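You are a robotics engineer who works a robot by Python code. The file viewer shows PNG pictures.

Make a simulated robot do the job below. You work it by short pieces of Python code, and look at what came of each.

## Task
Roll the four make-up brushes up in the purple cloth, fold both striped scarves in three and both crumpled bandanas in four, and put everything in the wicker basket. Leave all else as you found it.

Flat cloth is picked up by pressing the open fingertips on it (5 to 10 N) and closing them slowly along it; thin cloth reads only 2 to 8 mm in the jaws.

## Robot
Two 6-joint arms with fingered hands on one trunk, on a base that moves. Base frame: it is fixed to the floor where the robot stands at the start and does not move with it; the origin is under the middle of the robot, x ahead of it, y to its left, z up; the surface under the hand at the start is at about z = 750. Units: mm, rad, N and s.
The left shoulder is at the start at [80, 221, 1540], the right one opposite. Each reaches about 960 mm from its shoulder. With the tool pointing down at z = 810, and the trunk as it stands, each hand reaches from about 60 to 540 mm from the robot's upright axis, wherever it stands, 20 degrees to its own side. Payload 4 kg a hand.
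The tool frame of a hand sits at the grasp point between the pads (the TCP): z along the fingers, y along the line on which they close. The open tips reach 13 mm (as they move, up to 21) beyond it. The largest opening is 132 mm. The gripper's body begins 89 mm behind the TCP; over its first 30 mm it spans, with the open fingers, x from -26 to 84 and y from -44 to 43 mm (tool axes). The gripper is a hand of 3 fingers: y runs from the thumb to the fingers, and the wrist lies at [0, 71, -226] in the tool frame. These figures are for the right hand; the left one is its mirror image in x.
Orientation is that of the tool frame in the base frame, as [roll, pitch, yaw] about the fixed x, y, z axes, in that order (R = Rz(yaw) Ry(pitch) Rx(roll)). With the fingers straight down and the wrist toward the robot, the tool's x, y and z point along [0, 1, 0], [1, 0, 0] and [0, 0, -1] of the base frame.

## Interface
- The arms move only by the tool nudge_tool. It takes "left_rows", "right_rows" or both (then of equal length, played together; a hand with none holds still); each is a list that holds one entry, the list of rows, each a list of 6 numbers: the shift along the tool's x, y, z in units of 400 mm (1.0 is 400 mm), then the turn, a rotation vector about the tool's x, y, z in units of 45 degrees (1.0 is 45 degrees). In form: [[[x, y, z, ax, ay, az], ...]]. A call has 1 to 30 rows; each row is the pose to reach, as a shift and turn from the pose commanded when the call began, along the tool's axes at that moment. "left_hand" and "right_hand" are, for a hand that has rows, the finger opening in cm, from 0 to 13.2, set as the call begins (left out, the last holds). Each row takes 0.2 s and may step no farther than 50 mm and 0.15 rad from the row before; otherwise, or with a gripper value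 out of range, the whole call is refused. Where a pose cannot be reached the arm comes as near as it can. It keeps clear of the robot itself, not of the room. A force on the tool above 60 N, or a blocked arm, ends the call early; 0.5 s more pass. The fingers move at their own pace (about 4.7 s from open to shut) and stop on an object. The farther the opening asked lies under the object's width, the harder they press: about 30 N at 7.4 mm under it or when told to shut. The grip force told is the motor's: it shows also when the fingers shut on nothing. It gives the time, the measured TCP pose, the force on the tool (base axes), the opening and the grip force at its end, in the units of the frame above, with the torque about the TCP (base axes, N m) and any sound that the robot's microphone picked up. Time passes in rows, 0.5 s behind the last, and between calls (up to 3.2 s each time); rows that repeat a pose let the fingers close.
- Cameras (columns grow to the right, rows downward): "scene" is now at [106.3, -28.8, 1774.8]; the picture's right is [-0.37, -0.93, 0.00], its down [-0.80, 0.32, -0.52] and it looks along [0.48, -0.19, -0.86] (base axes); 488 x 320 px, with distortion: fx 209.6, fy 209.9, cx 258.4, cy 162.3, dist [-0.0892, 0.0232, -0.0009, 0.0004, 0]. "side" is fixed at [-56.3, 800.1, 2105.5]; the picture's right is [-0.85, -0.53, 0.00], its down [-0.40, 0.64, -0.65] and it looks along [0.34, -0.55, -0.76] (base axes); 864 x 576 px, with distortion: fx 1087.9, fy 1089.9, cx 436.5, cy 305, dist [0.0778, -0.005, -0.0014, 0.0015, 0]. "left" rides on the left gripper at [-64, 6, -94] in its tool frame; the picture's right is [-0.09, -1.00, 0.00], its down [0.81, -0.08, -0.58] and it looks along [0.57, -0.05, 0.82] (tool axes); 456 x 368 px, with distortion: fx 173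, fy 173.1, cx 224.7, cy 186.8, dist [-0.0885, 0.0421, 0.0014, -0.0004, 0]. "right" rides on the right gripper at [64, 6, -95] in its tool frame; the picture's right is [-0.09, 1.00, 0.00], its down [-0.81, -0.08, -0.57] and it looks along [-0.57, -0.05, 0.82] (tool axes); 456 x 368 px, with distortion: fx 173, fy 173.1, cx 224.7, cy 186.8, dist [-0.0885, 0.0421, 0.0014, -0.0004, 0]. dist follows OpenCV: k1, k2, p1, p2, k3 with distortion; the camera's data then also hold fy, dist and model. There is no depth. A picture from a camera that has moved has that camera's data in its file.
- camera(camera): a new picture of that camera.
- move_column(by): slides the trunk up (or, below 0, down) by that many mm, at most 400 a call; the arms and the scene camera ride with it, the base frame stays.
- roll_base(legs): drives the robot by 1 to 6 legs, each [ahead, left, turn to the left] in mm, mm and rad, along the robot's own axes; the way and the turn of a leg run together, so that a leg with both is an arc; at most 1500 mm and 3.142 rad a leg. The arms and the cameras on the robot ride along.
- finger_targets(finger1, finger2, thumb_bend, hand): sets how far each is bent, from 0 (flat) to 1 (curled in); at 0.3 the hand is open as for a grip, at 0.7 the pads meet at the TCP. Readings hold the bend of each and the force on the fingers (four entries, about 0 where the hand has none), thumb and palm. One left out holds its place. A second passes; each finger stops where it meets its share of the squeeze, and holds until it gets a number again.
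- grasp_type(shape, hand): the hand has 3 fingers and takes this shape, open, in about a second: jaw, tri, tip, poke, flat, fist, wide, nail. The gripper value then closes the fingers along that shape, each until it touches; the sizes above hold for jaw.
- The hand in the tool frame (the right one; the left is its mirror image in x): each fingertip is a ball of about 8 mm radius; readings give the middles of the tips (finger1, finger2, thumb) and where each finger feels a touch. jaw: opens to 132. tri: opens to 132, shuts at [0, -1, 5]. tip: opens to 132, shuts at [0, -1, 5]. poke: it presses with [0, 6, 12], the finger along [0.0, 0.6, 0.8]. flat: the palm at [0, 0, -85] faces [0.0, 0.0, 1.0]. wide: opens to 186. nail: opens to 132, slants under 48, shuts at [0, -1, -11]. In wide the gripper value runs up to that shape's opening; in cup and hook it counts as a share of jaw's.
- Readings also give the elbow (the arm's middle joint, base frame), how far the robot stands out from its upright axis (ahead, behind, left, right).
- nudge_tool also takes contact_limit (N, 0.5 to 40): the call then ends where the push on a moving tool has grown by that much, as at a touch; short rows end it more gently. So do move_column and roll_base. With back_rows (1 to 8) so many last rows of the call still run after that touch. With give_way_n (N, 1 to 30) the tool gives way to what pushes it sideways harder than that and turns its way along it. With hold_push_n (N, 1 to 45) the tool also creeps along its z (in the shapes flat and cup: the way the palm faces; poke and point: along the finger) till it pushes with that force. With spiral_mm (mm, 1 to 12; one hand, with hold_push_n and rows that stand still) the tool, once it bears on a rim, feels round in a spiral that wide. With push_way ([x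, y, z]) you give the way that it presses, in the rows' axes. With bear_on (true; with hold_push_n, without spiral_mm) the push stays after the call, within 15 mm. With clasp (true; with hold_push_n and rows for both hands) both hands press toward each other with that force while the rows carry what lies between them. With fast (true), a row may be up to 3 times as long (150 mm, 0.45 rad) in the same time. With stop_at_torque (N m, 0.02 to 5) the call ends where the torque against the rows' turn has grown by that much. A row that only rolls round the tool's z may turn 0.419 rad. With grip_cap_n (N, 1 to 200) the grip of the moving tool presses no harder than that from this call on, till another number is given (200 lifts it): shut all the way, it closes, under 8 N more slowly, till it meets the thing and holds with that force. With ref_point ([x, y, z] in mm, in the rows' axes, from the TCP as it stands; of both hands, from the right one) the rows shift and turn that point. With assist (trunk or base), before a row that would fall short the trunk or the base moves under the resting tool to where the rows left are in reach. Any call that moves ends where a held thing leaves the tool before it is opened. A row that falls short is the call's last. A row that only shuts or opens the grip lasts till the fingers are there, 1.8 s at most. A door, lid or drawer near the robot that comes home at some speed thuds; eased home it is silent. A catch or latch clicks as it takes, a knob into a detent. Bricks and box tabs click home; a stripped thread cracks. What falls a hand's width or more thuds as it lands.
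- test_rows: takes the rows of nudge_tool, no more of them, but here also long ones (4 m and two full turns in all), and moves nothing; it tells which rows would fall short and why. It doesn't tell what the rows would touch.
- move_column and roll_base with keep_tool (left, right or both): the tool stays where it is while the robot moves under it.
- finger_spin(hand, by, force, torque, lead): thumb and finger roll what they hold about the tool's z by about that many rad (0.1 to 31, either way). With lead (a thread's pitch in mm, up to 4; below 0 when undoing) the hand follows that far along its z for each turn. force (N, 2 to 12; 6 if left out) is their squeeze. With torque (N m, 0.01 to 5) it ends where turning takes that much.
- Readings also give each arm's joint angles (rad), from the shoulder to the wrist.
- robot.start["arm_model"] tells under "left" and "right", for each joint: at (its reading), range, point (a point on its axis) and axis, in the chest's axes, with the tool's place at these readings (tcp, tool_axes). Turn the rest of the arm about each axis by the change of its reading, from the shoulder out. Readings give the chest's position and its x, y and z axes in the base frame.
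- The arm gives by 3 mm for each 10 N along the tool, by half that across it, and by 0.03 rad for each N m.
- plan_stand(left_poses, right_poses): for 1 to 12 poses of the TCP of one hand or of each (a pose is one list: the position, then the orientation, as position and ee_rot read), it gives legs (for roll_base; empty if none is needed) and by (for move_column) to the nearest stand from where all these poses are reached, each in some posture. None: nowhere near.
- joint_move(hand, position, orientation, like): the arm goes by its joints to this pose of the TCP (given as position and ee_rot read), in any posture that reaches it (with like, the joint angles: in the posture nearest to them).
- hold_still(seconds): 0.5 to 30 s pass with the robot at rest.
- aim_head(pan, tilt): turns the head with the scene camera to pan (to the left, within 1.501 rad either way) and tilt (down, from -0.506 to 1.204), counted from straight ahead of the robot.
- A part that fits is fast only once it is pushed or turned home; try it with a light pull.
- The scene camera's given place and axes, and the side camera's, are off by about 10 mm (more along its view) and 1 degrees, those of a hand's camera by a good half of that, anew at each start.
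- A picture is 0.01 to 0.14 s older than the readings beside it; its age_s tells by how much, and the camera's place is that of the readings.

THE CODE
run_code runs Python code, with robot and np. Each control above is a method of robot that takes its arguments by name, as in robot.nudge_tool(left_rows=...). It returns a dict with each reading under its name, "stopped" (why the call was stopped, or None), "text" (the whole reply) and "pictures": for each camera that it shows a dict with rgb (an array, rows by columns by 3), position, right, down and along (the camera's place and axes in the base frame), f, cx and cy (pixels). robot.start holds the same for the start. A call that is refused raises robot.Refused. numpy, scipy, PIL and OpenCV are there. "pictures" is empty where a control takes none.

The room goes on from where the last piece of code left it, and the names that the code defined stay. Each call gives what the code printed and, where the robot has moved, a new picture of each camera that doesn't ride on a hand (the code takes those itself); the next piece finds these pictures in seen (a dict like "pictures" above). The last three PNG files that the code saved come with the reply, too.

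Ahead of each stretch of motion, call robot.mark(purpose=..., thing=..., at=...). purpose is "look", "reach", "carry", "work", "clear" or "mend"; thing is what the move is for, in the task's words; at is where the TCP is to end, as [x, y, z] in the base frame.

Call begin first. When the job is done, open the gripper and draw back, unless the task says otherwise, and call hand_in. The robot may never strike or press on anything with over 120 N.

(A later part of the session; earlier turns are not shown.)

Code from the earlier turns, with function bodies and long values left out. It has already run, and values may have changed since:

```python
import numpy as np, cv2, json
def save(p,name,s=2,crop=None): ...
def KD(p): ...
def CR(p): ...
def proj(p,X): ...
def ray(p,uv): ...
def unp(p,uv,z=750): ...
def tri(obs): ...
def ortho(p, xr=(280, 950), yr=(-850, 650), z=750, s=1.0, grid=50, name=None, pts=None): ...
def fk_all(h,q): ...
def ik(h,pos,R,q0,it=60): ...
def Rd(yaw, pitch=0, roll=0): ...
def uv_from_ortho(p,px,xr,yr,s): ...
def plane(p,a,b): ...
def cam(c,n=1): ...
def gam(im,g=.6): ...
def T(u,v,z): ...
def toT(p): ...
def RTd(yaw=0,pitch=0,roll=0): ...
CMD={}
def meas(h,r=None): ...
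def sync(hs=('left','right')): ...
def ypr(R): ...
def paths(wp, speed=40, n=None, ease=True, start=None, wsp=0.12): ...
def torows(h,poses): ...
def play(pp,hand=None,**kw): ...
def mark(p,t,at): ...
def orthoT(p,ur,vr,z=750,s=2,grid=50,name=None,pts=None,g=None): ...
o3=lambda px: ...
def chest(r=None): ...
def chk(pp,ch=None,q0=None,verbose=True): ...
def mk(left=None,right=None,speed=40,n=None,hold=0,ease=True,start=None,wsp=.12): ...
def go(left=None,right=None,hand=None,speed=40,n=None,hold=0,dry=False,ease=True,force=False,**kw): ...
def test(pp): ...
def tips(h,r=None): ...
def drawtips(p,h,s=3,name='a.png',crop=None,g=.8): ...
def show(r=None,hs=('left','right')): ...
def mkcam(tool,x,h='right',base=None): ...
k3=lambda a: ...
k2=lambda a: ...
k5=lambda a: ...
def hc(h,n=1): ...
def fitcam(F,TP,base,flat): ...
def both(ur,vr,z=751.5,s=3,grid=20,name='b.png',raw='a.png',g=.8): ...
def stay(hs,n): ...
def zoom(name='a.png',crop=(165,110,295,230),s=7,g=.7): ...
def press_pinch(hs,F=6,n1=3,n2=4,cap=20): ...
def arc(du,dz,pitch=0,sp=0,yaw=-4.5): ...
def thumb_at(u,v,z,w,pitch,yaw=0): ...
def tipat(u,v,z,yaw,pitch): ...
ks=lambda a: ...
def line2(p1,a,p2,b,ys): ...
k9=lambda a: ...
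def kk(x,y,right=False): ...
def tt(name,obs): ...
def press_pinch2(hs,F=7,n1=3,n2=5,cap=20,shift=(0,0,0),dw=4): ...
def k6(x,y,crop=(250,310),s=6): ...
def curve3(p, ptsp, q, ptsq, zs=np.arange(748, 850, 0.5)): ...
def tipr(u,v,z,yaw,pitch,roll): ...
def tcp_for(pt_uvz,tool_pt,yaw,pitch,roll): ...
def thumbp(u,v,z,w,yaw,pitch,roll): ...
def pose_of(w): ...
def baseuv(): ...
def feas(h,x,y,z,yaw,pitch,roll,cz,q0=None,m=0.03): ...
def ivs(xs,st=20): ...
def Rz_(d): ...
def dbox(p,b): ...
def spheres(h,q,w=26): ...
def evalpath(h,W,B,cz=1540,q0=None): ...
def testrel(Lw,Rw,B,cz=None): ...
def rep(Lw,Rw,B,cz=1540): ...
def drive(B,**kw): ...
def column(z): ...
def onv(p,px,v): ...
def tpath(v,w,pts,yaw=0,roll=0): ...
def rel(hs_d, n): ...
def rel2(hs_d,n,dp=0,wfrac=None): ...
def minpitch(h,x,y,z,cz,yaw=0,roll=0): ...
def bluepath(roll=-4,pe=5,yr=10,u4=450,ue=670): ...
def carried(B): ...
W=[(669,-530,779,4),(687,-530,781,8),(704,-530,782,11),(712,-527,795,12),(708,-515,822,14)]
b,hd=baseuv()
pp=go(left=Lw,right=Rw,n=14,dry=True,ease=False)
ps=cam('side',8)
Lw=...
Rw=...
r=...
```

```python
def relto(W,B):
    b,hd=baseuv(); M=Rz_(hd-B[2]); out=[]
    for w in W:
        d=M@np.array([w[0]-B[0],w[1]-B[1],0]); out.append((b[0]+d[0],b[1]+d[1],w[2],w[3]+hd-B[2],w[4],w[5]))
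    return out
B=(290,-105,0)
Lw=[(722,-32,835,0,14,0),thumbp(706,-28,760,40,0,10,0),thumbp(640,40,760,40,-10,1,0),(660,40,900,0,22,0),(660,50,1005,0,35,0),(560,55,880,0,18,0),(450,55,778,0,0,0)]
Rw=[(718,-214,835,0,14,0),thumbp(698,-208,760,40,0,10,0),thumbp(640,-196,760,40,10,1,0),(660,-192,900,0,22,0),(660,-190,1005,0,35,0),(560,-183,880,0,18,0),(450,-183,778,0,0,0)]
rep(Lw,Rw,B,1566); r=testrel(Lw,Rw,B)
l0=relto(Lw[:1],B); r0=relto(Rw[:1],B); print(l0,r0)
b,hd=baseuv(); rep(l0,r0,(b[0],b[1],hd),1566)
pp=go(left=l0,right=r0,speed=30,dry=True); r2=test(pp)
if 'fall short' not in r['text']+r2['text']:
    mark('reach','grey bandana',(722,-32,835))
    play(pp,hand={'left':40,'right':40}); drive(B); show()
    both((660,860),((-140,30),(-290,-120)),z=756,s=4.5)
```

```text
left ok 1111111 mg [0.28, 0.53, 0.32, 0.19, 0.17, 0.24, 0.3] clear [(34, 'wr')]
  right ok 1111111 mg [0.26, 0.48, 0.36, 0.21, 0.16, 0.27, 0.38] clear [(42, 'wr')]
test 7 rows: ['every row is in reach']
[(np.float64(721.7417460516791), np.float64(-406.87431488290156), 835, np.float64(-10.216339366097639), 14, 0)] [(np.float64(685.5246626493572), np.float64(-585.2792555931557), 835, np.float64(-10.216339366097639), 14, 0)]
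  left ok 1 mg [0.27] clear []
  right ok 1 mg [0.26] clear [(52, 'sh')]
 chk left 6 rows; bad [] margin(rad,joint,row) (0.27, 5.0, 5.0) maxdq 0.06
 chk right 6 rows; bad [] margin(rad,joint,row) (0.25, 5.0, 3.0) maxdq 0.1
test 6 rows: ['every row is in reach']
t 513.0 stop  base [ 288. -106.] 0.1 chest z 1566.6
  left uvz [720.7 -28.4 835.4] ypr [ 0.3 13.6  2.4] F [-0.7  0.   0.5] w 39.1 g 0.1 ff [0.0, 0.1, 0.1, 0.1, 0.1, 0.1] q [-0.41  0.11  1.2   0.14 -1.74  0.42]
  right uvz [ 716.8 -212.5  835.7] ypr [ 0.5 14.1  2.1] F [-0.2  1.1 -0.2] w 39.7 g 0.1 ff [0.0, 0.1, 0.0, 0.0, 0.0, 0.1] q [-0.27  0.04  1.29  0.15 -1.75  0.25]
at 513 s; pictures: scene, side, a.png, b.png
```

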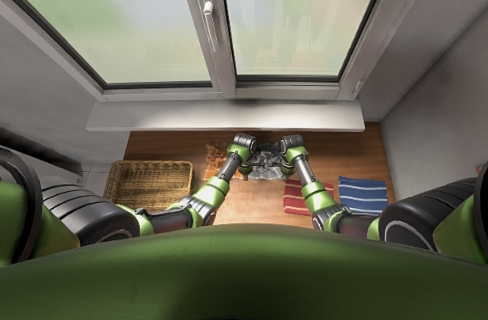

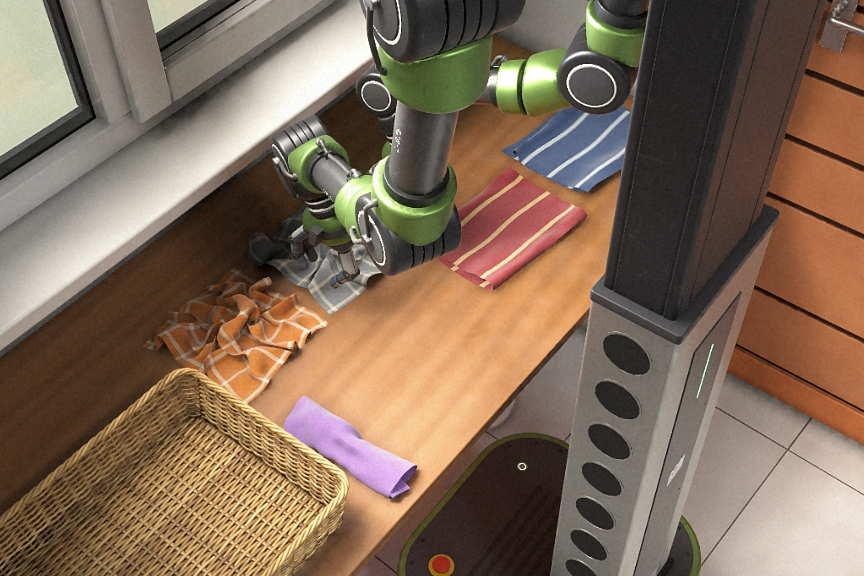

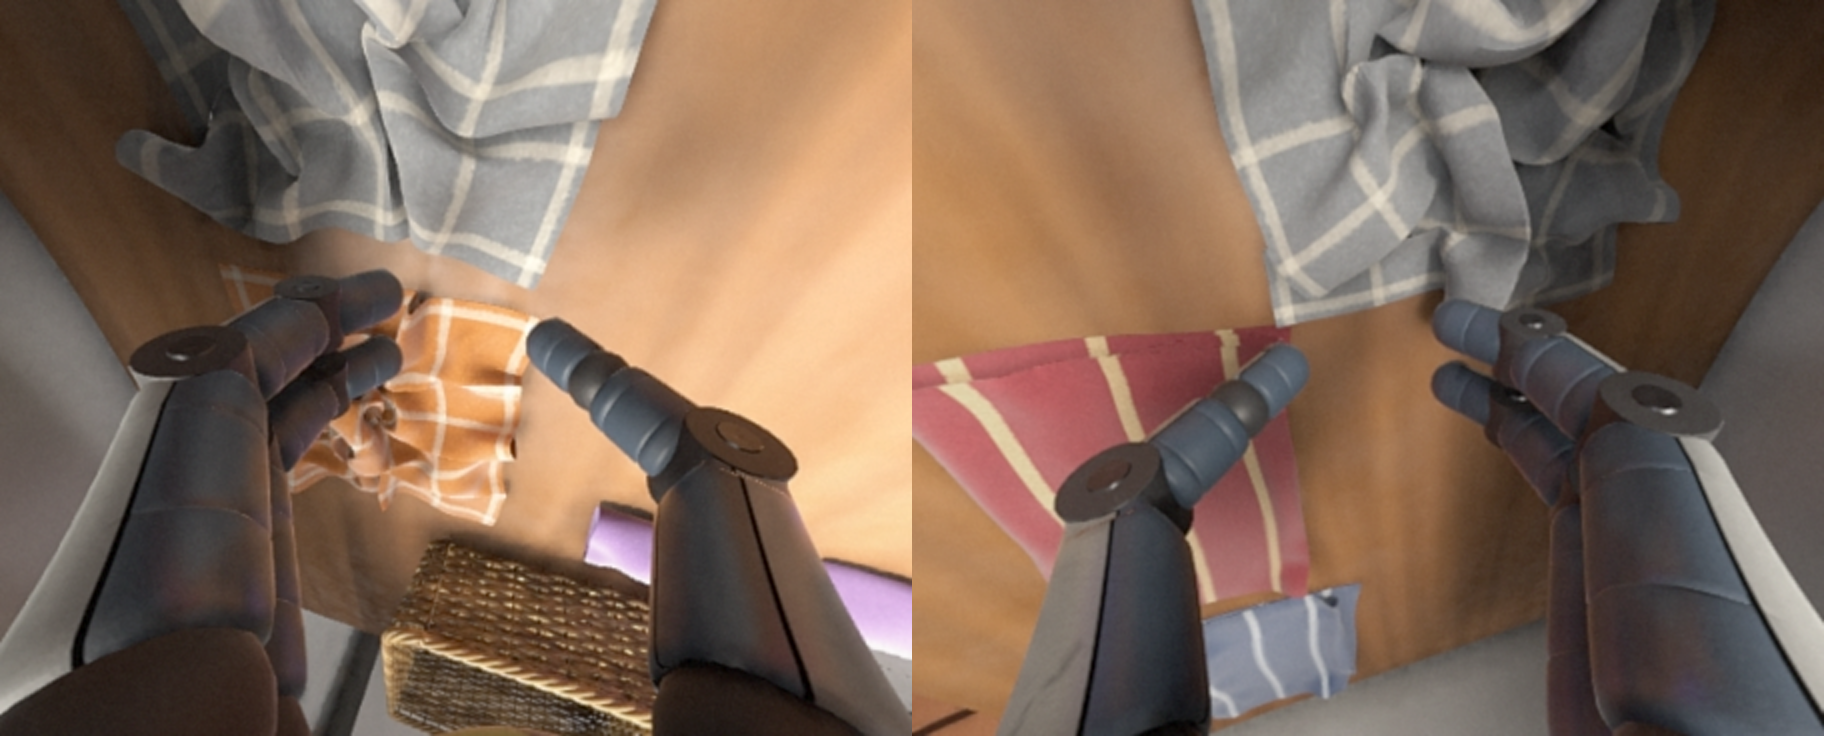

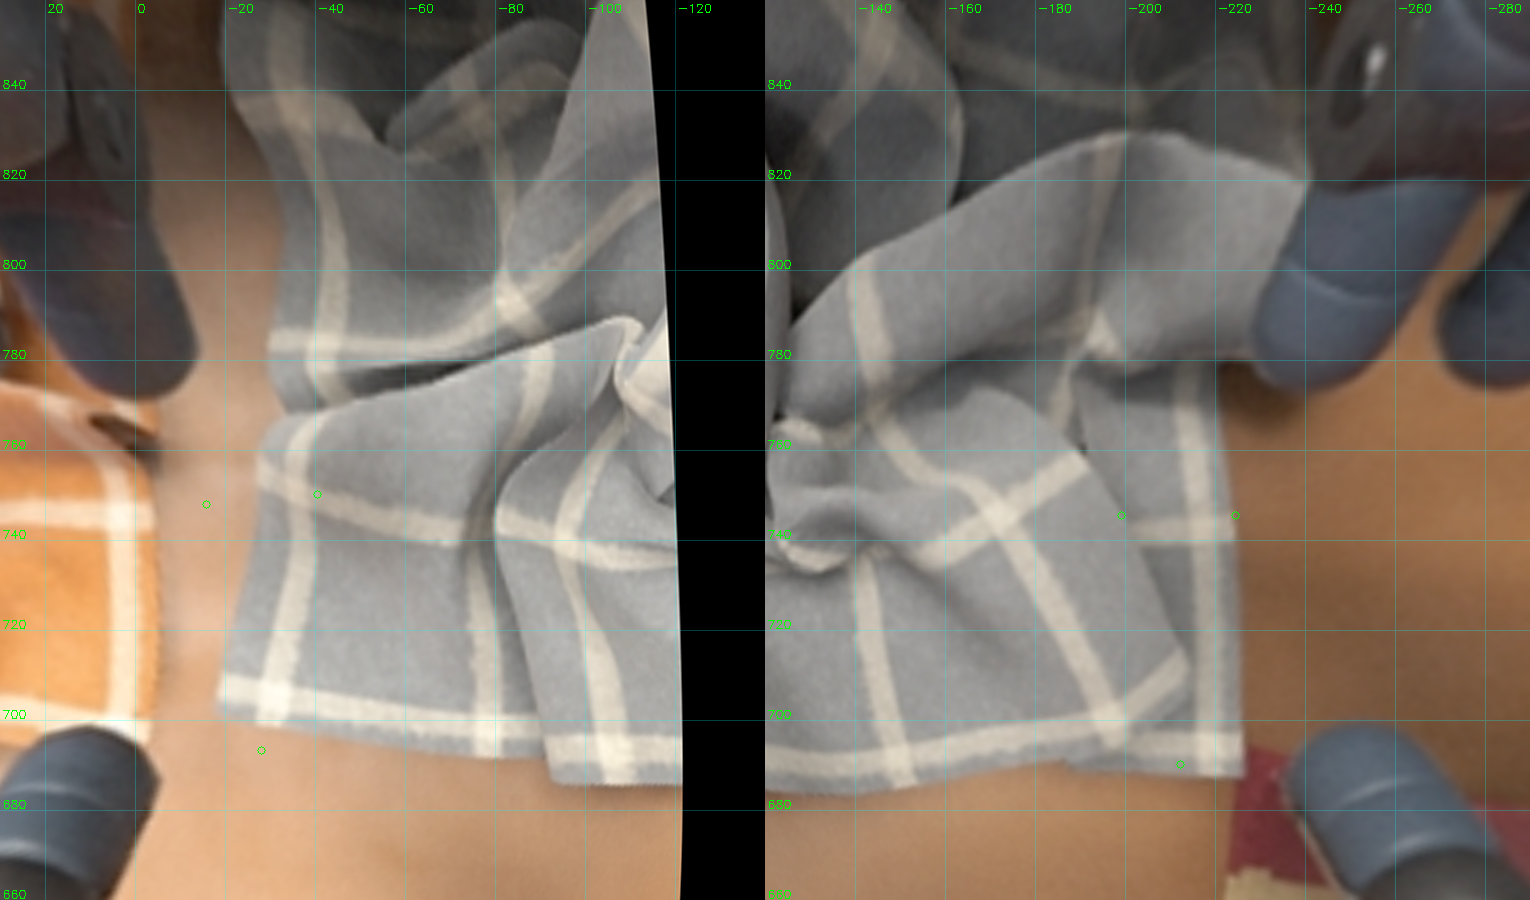

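```python
mark('reach','grey bandana',(735,-33,770))
Lw=[thumbp(709,-34,780,40,0,12,0),thumbp(709,-34,762.5,40,0,10,0)]
Rw=[thumbp(696,-218,780,40,0,12,0),thumbp(696,-218,762.5,40,0,10,0)]
rep(Lw,Rw,(288,-106,0),1566)
go(left=Lw,right=Rw,speed=16)
play(stay(['left','right'],3),hold_push_n=4); show()
print(np.round(toT(tips('left')),1),np.round(toT(tips('right')),1))
both((660,800),((-140,30),(-290,-120)),z=753,s=4.5)
```

```text
left ok 11 mg [0.45, 0.53] clear [(45, 'wr'), (32, 'wr')]
  right ok 11 mg [0.4, 0.46] clear [(57, 'wr'), (45, 'wr')]
t 516.0 stop  base [ 288. -106.] 0.1 chest z 1566.7
  left uvz [736.6 -36.7 770.8] ypr [0.2 9.9 0.2] F [-0.6 -0.2  0.9] w 39.1 g 0.2 ff [0.1, 0.1, 0.1, 0.1, 0.1, 0.1] q [-0.37  0.34  0.65  0.18 -1.48  0.31]
  right uvz [ 723.6 -220.4  769.4] ypr [-0.1  9.8  0.2] F [-1.3 -0.4  5. ] w 39.9 g 0.0 ff [0.1, 0.0, 0.0, 0.0, 0.1, 0.0] q [-0.26  0.22  0.82  0.14 -1.55  0.23]
  extra {'left_mean force': [-0.65, 0.06, 0.96], 'right_mean force': [-0.87, -0.49, 2.21]}
[[765.9 -49.  769.9]
 [763.8 -24.2 770.5]
 [708.4 -36.8 762.4]] [[ 752.4 -207.2  769.7]
 [ 752.2 -232.6  769.4]
 [ 696.1 -220.3  760.7]]
at 516 s; pictures: scene, side, a.png, b.png
```

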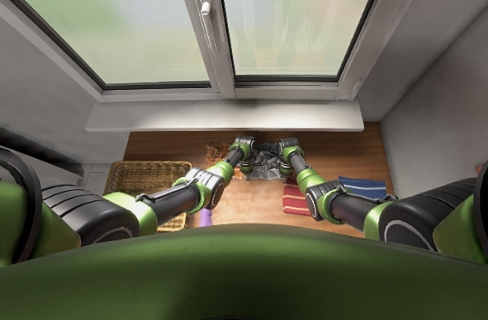

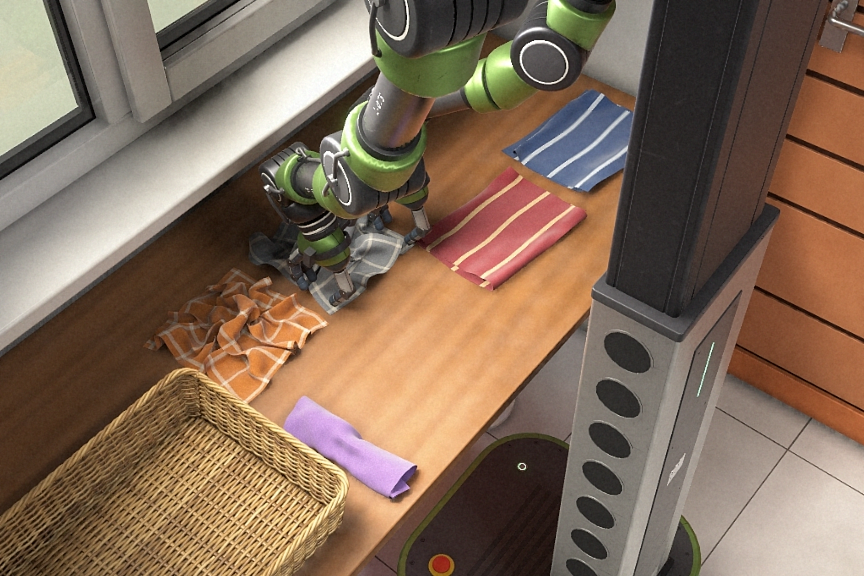

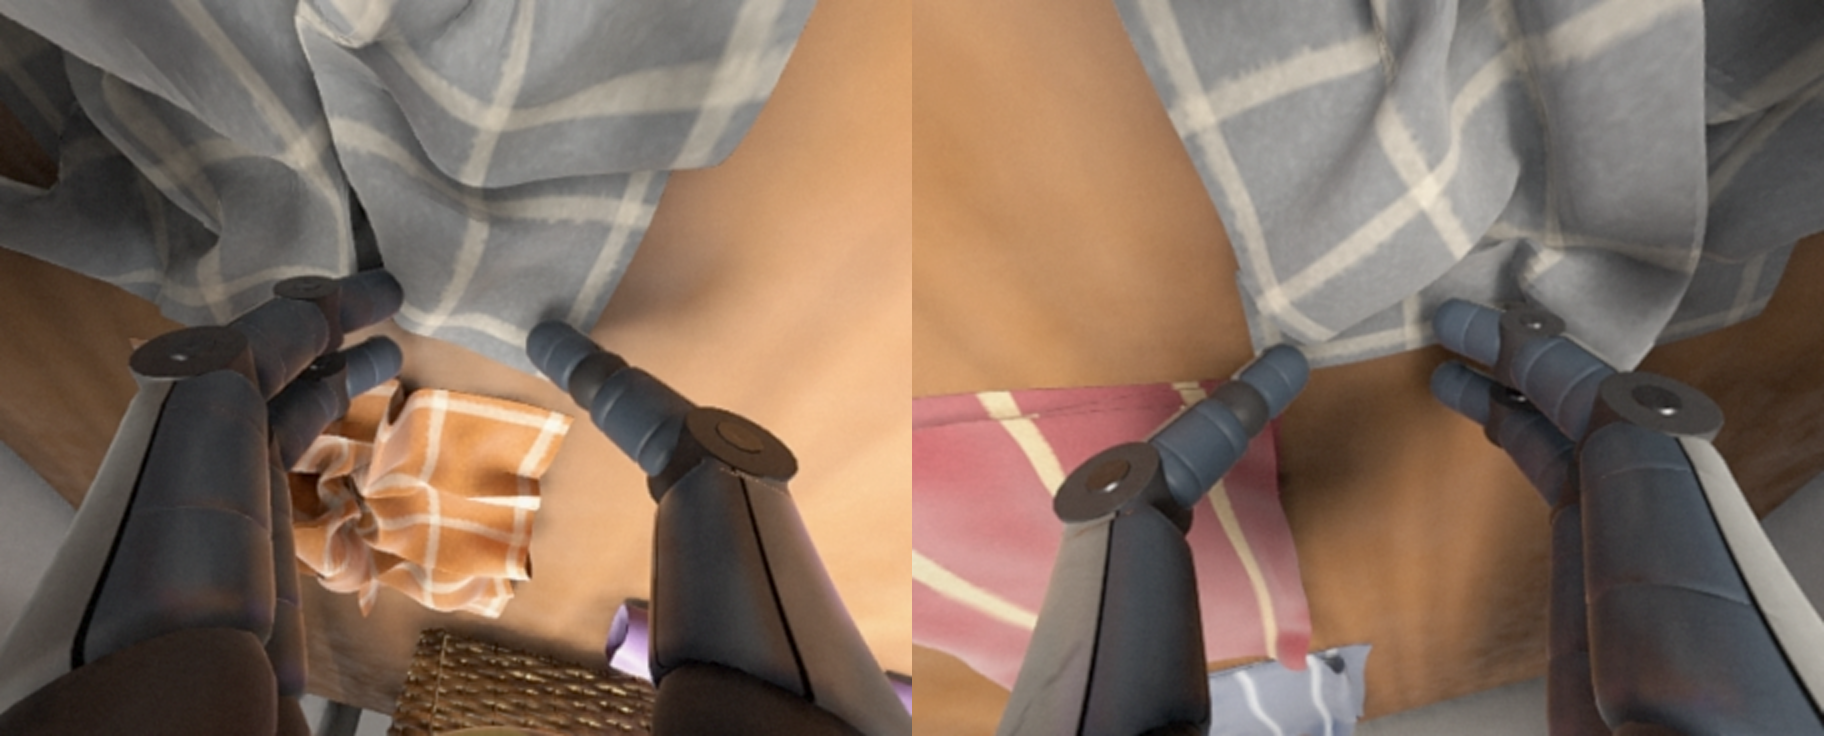

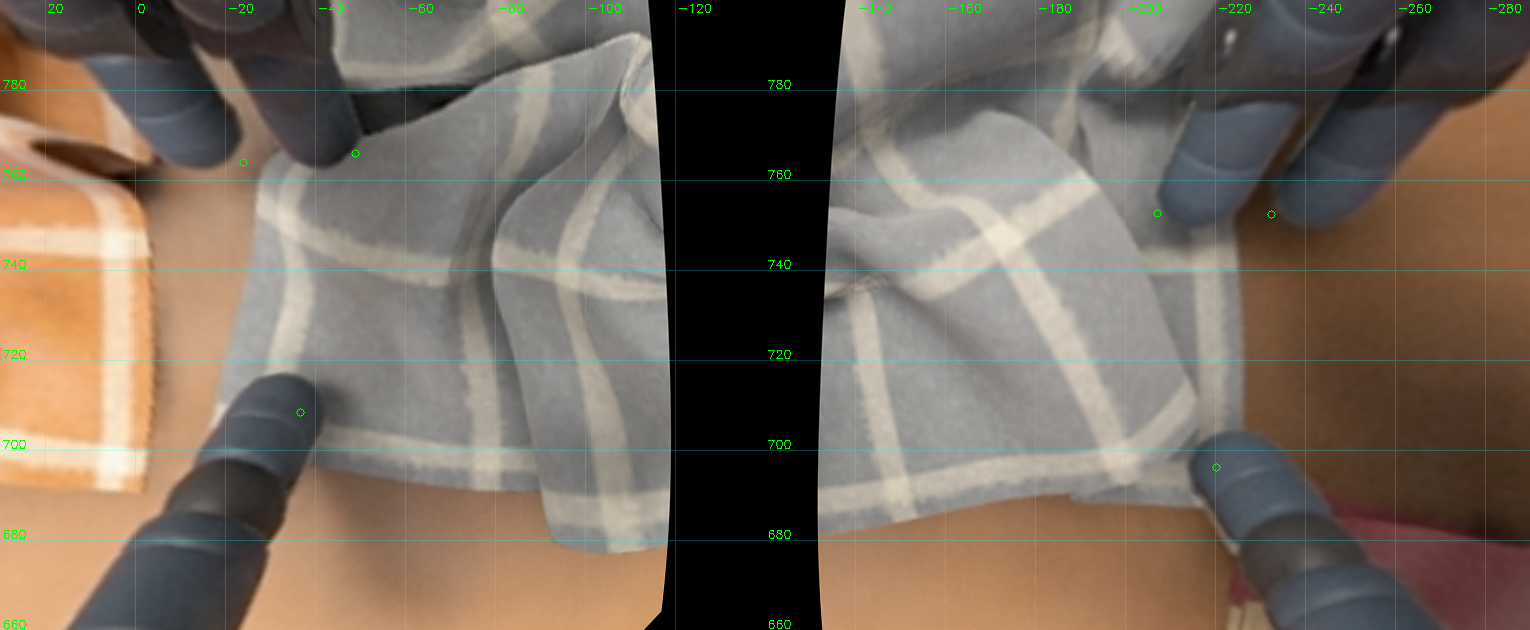

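```python
mark('work','grey bandana',(640,40,770))
zl=toT(tips('left'))[2][2]; zr=toT(tips('right'))[2][2]
Lw=[thumbp(u,v,zl,40,y,10,0) for u,v,y in [(690,-30,0),(660,-15,-3),(630,18,-8),(615,42,-10)]]
Rw=[thumbp(u,v,zr,40,y,10,0) for u,v,y in [(682,-208,2),(655,-199,6),(630,-194,12),(615,-192,15)]]
pp=go(left=Lw,right=Rw,n=12,dry=True)
pp={h:[CMD[h]]*3+pp[h] for h in pp}; r=test(pp)
if 'fall short' not in r['text']:
    play(pp,hold_push_n=4); show()
    print(np.round(toT(tips('left')),1),np.round(toT(tips('right')),1))
    both((580,780),((-90,90),(-270,-90)),z=753,s=4)
    ps=cam('side',3);save(ps,'c.png',5,(220,160,520,380))
```

```text
chk left 12 rows; bad [] margin(rad,joint,row) (0.37, 5.0, 11.0) maxdq 0.08
 chk right 12 rows; bad [] margin(rad,joint,row) (0.39, 5.0, 11.0) maxdq 0.04
test 15 rows: ['every row is in reach']
t 519.5 stop  base [ 288. -106.] 0.1 chest z 1566.8
  left uvz [644.9  35.4 769.8] ypr [-9.8  9.6 -0. ] F [ 2.3 -4.6 11.8] w 39.7 g 0.1 ff [0.0, 0.1, 0.0, 0.0, 10.7, 0.0] q [-0.29 -0.02  1.13  0.04 -1.64  0.12]
  right uvz [ 643.9 -184.   769.9] ypr [15.  10.  -0.1] F [ 2.7 -0.2 11.6] w 39.3 g 0.0 ff [0.0, 0.0, 0.1, 0.1, 1.5, 0.0] q [-0.49  0.04  1.05  0.08 -1.62  0.23]
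  extra {'left_touch': [None, None, [-4.9, -32.4, 13.7]], 'right_touch': [None, None, [4.5, -32.6, 15.0]]}
[[671.7  18.3 768.4]
 [673.8  43.1 769.6]
 [616.1  40.6 761.3]] [[ 668.4 -163.9  769.5]
 [ 674.7 -188.5  770.4]
 [ 617.4 -191.4  761.3]]
at 520 s; pictures: scene, side, a.png, b.png, c.png
```

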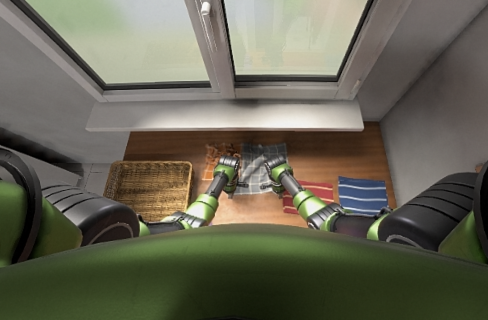

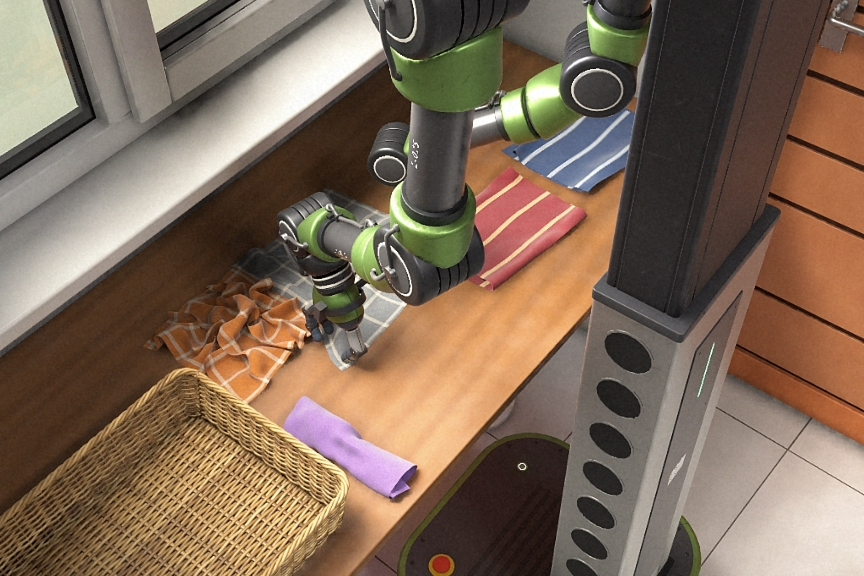

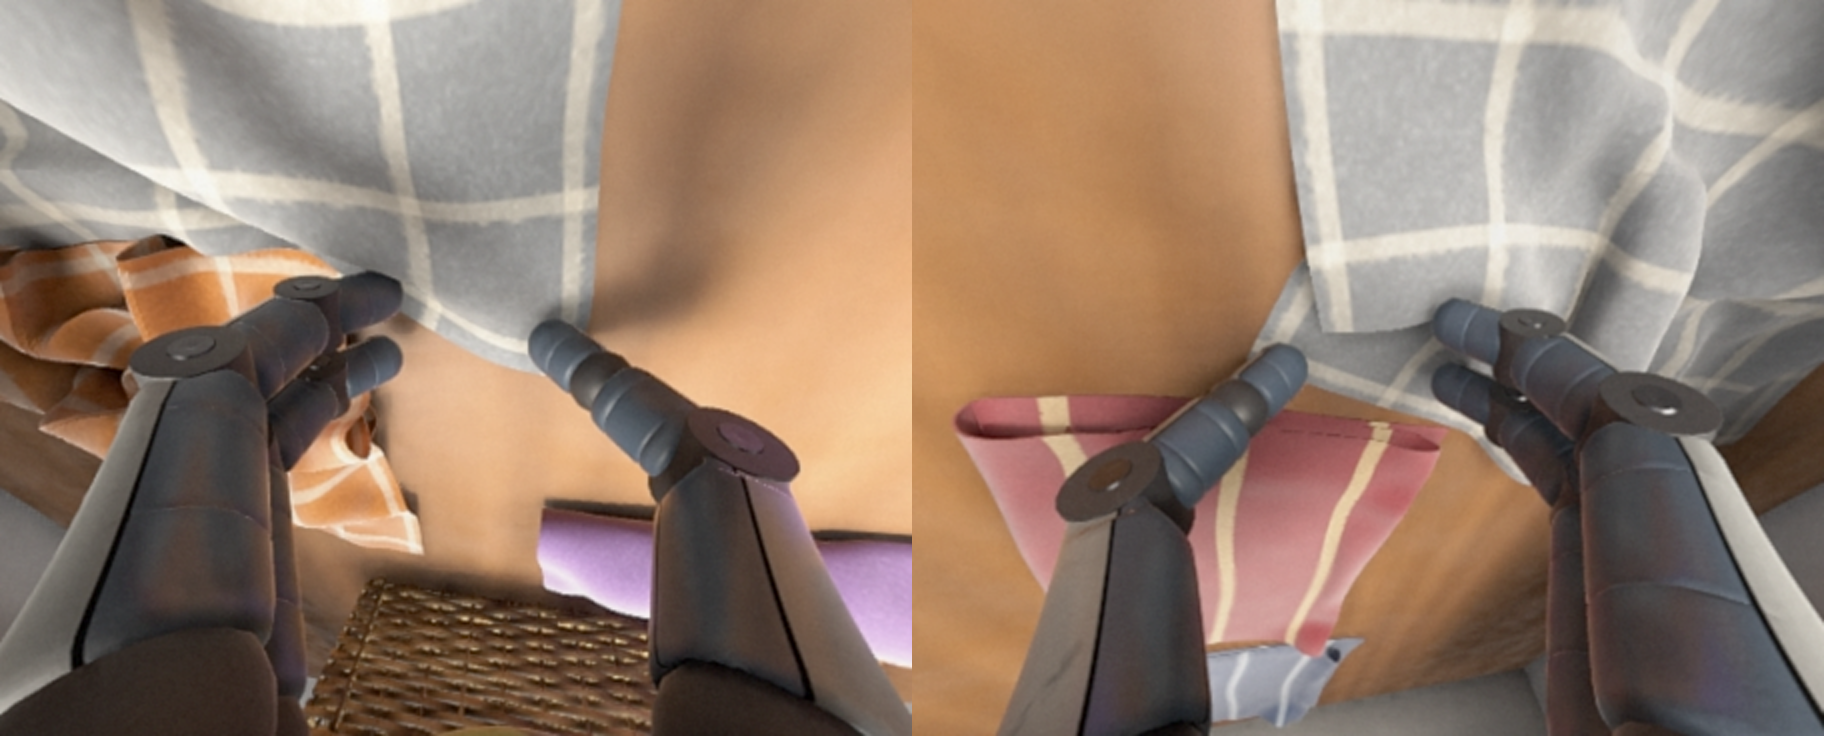

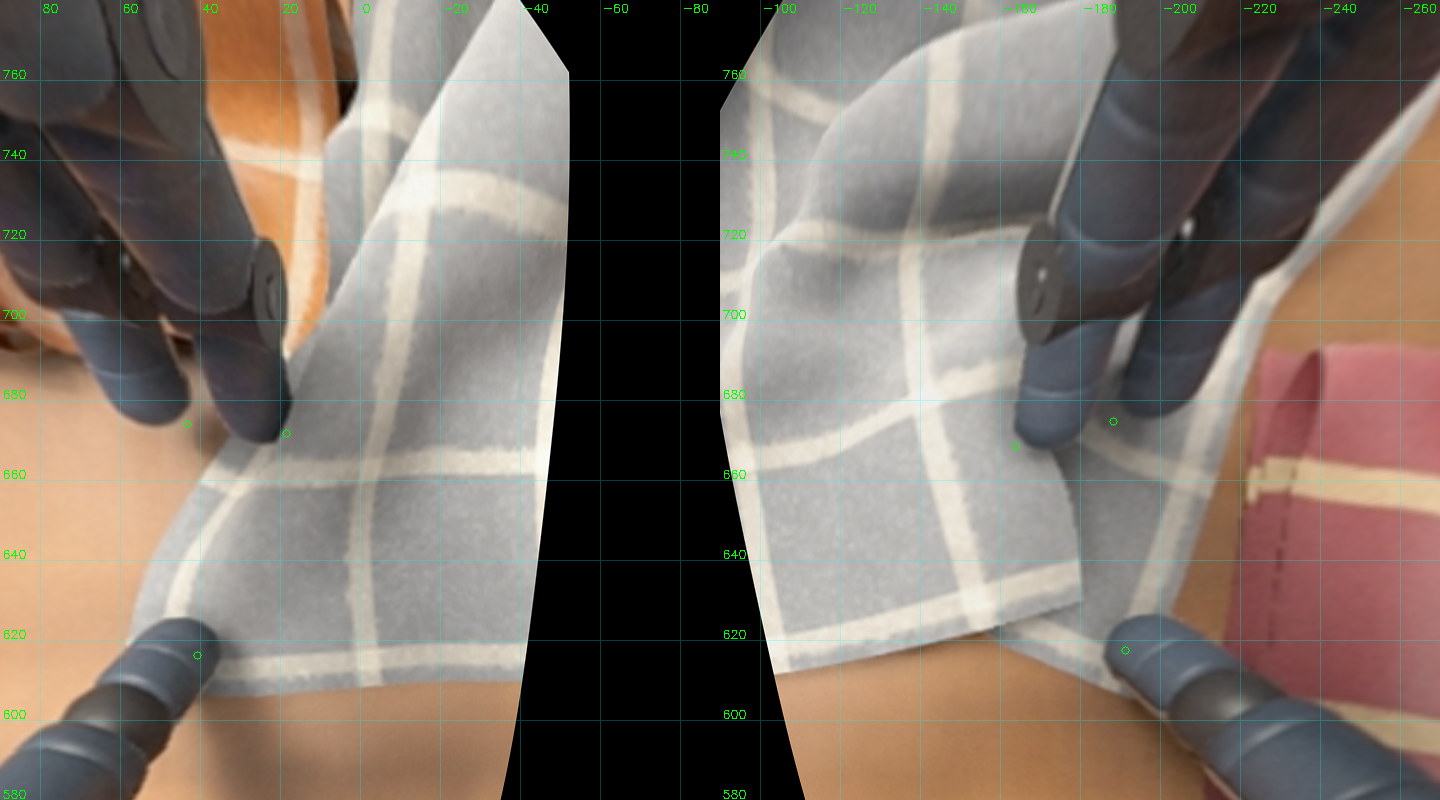

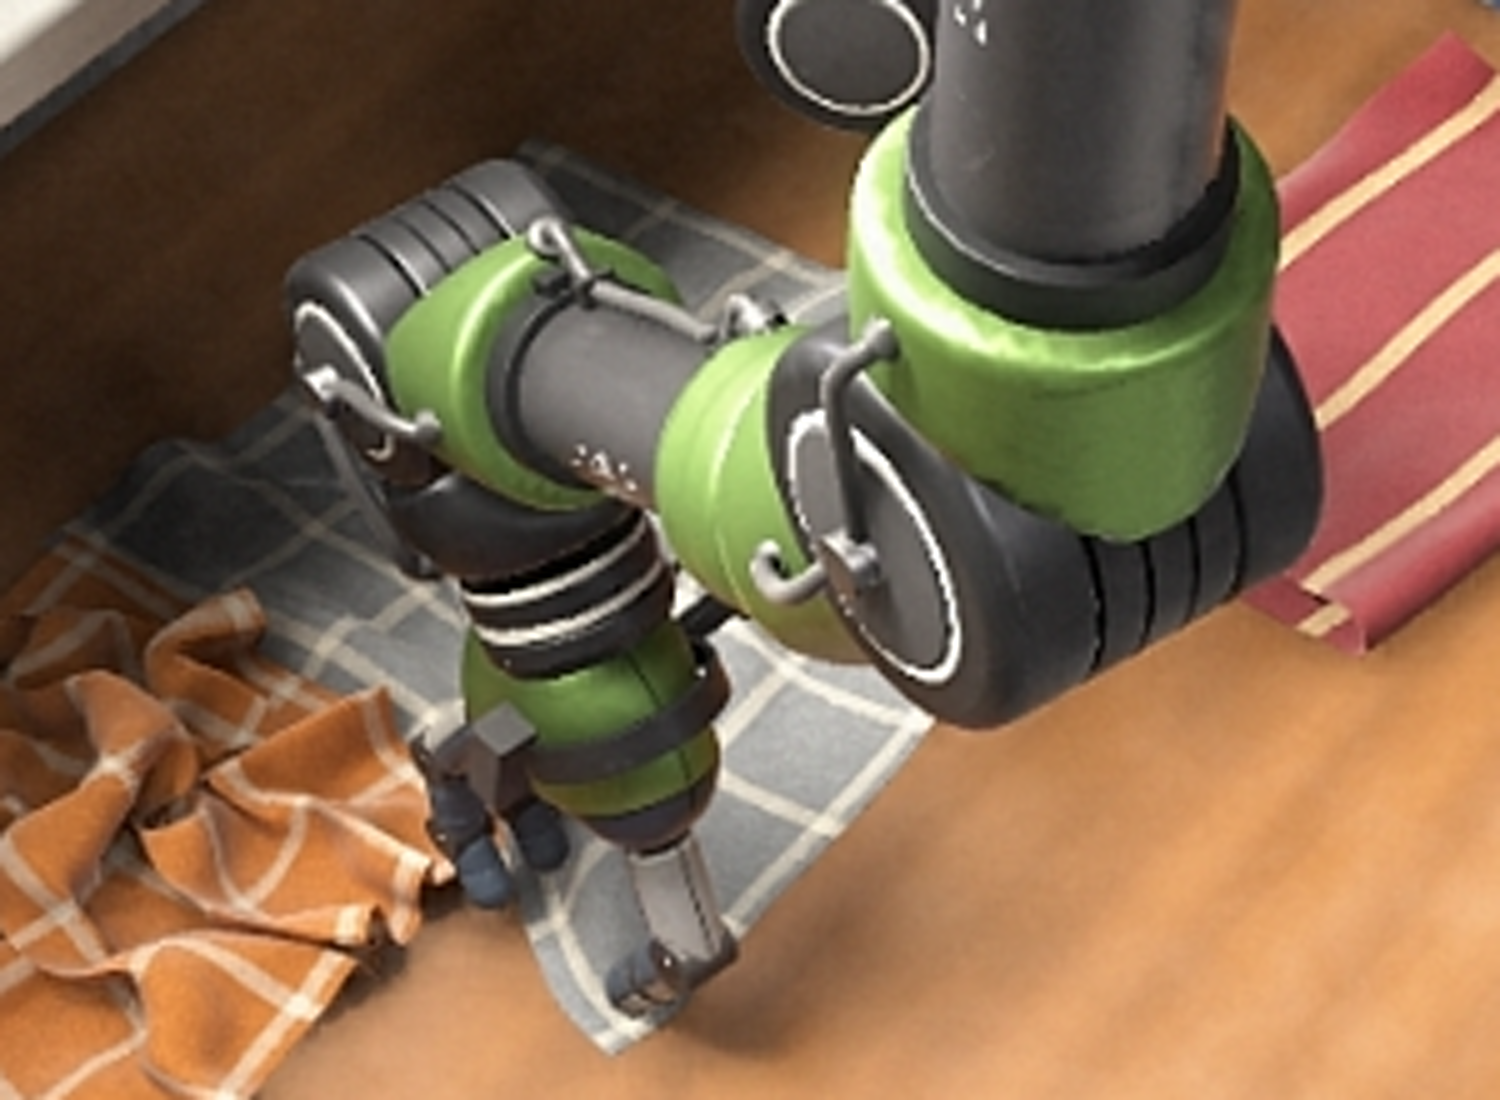

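```python
mark('work','grey bandana',(535,80,770))
zl=toT(tips('left'))[2][2]+1.2; zr=toT(tips('right'))[2][2]+1.2
Lw=[thumbp(u,v,zl,40,y,10,0) for u,v,y in [(590,48,-10),(550,66,-10),(505,88,-10)]]
Rw=[thumbp(u,v,zr,40,y,10,0) for u,v,y in [(590,-189,12),(550,-188,8),(505,-188,5)]]
pp=go(left=Lw,right=Rw,n=12,dry=True); r=test(pp)
if 'fall short' not in r['text']:
    play(pp,hold_push_n=4); show()
    print(np.round(toT(tips('left')),1),np.round(toT(tips('right')),1))
    both((480,720),((-50,130),(-270,-90)),z=753,s=4)
    ps=cam('side',3);save(ps,'c.png',5,(220,160,520,420))
```

```text
chk left 12 rows; bad [] margin(rad,joint,row) (0.36, 5.0, 2.0) maxdq 0.04
 chk right 12 rows; bad [] margin(rad,joint,row) (0.38, 5.0, 0.0) maxdq 0.04
test 12 rows: ['every row is in reach']
t 522.8 stop  base [ 288. -106.] 0.1 chest z 1566.8
  left uvz [533.8  84.7 769.6] ypr [-10.1  10.1  -0.3] F [ 5.  -3.6 14.4] w 37.4 g 0.0 ff [0.1, 0.1, 0.0, 0.0, 12.7, 0.0] q [-0.21 -0.33  1.4  -0.   -1.6   0.04]
  right uvz [ 532.6 -185.4  769.7] ypr [5.2 9.8 0. ] F [ 2.5  0.3 14.7] w 37.0 g 0.1 ff [0.0, 0.0, 0.0, 0.1, 1.4, 0.0] q [-0.65 -0.22  1.32  0.26 -1.56  0.51]
  extra {'left_touch': [None, None, [-4.9, -29.9, 14.4]], 'right_touch': [None, None, [4.7, -30.5, 14.1]]}
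[[560.5  67.5 768.5]
 [562.8  92.2 769.7]
 [507.1  89.7 760.6]] [[ 560.2 -169.6  769.8]
 [ 562.3 -195.   770. ]
 [ 505.  -188.1  761.3]]
at 523 s; pictures: scene, side, a.png, b.png, c.png
```

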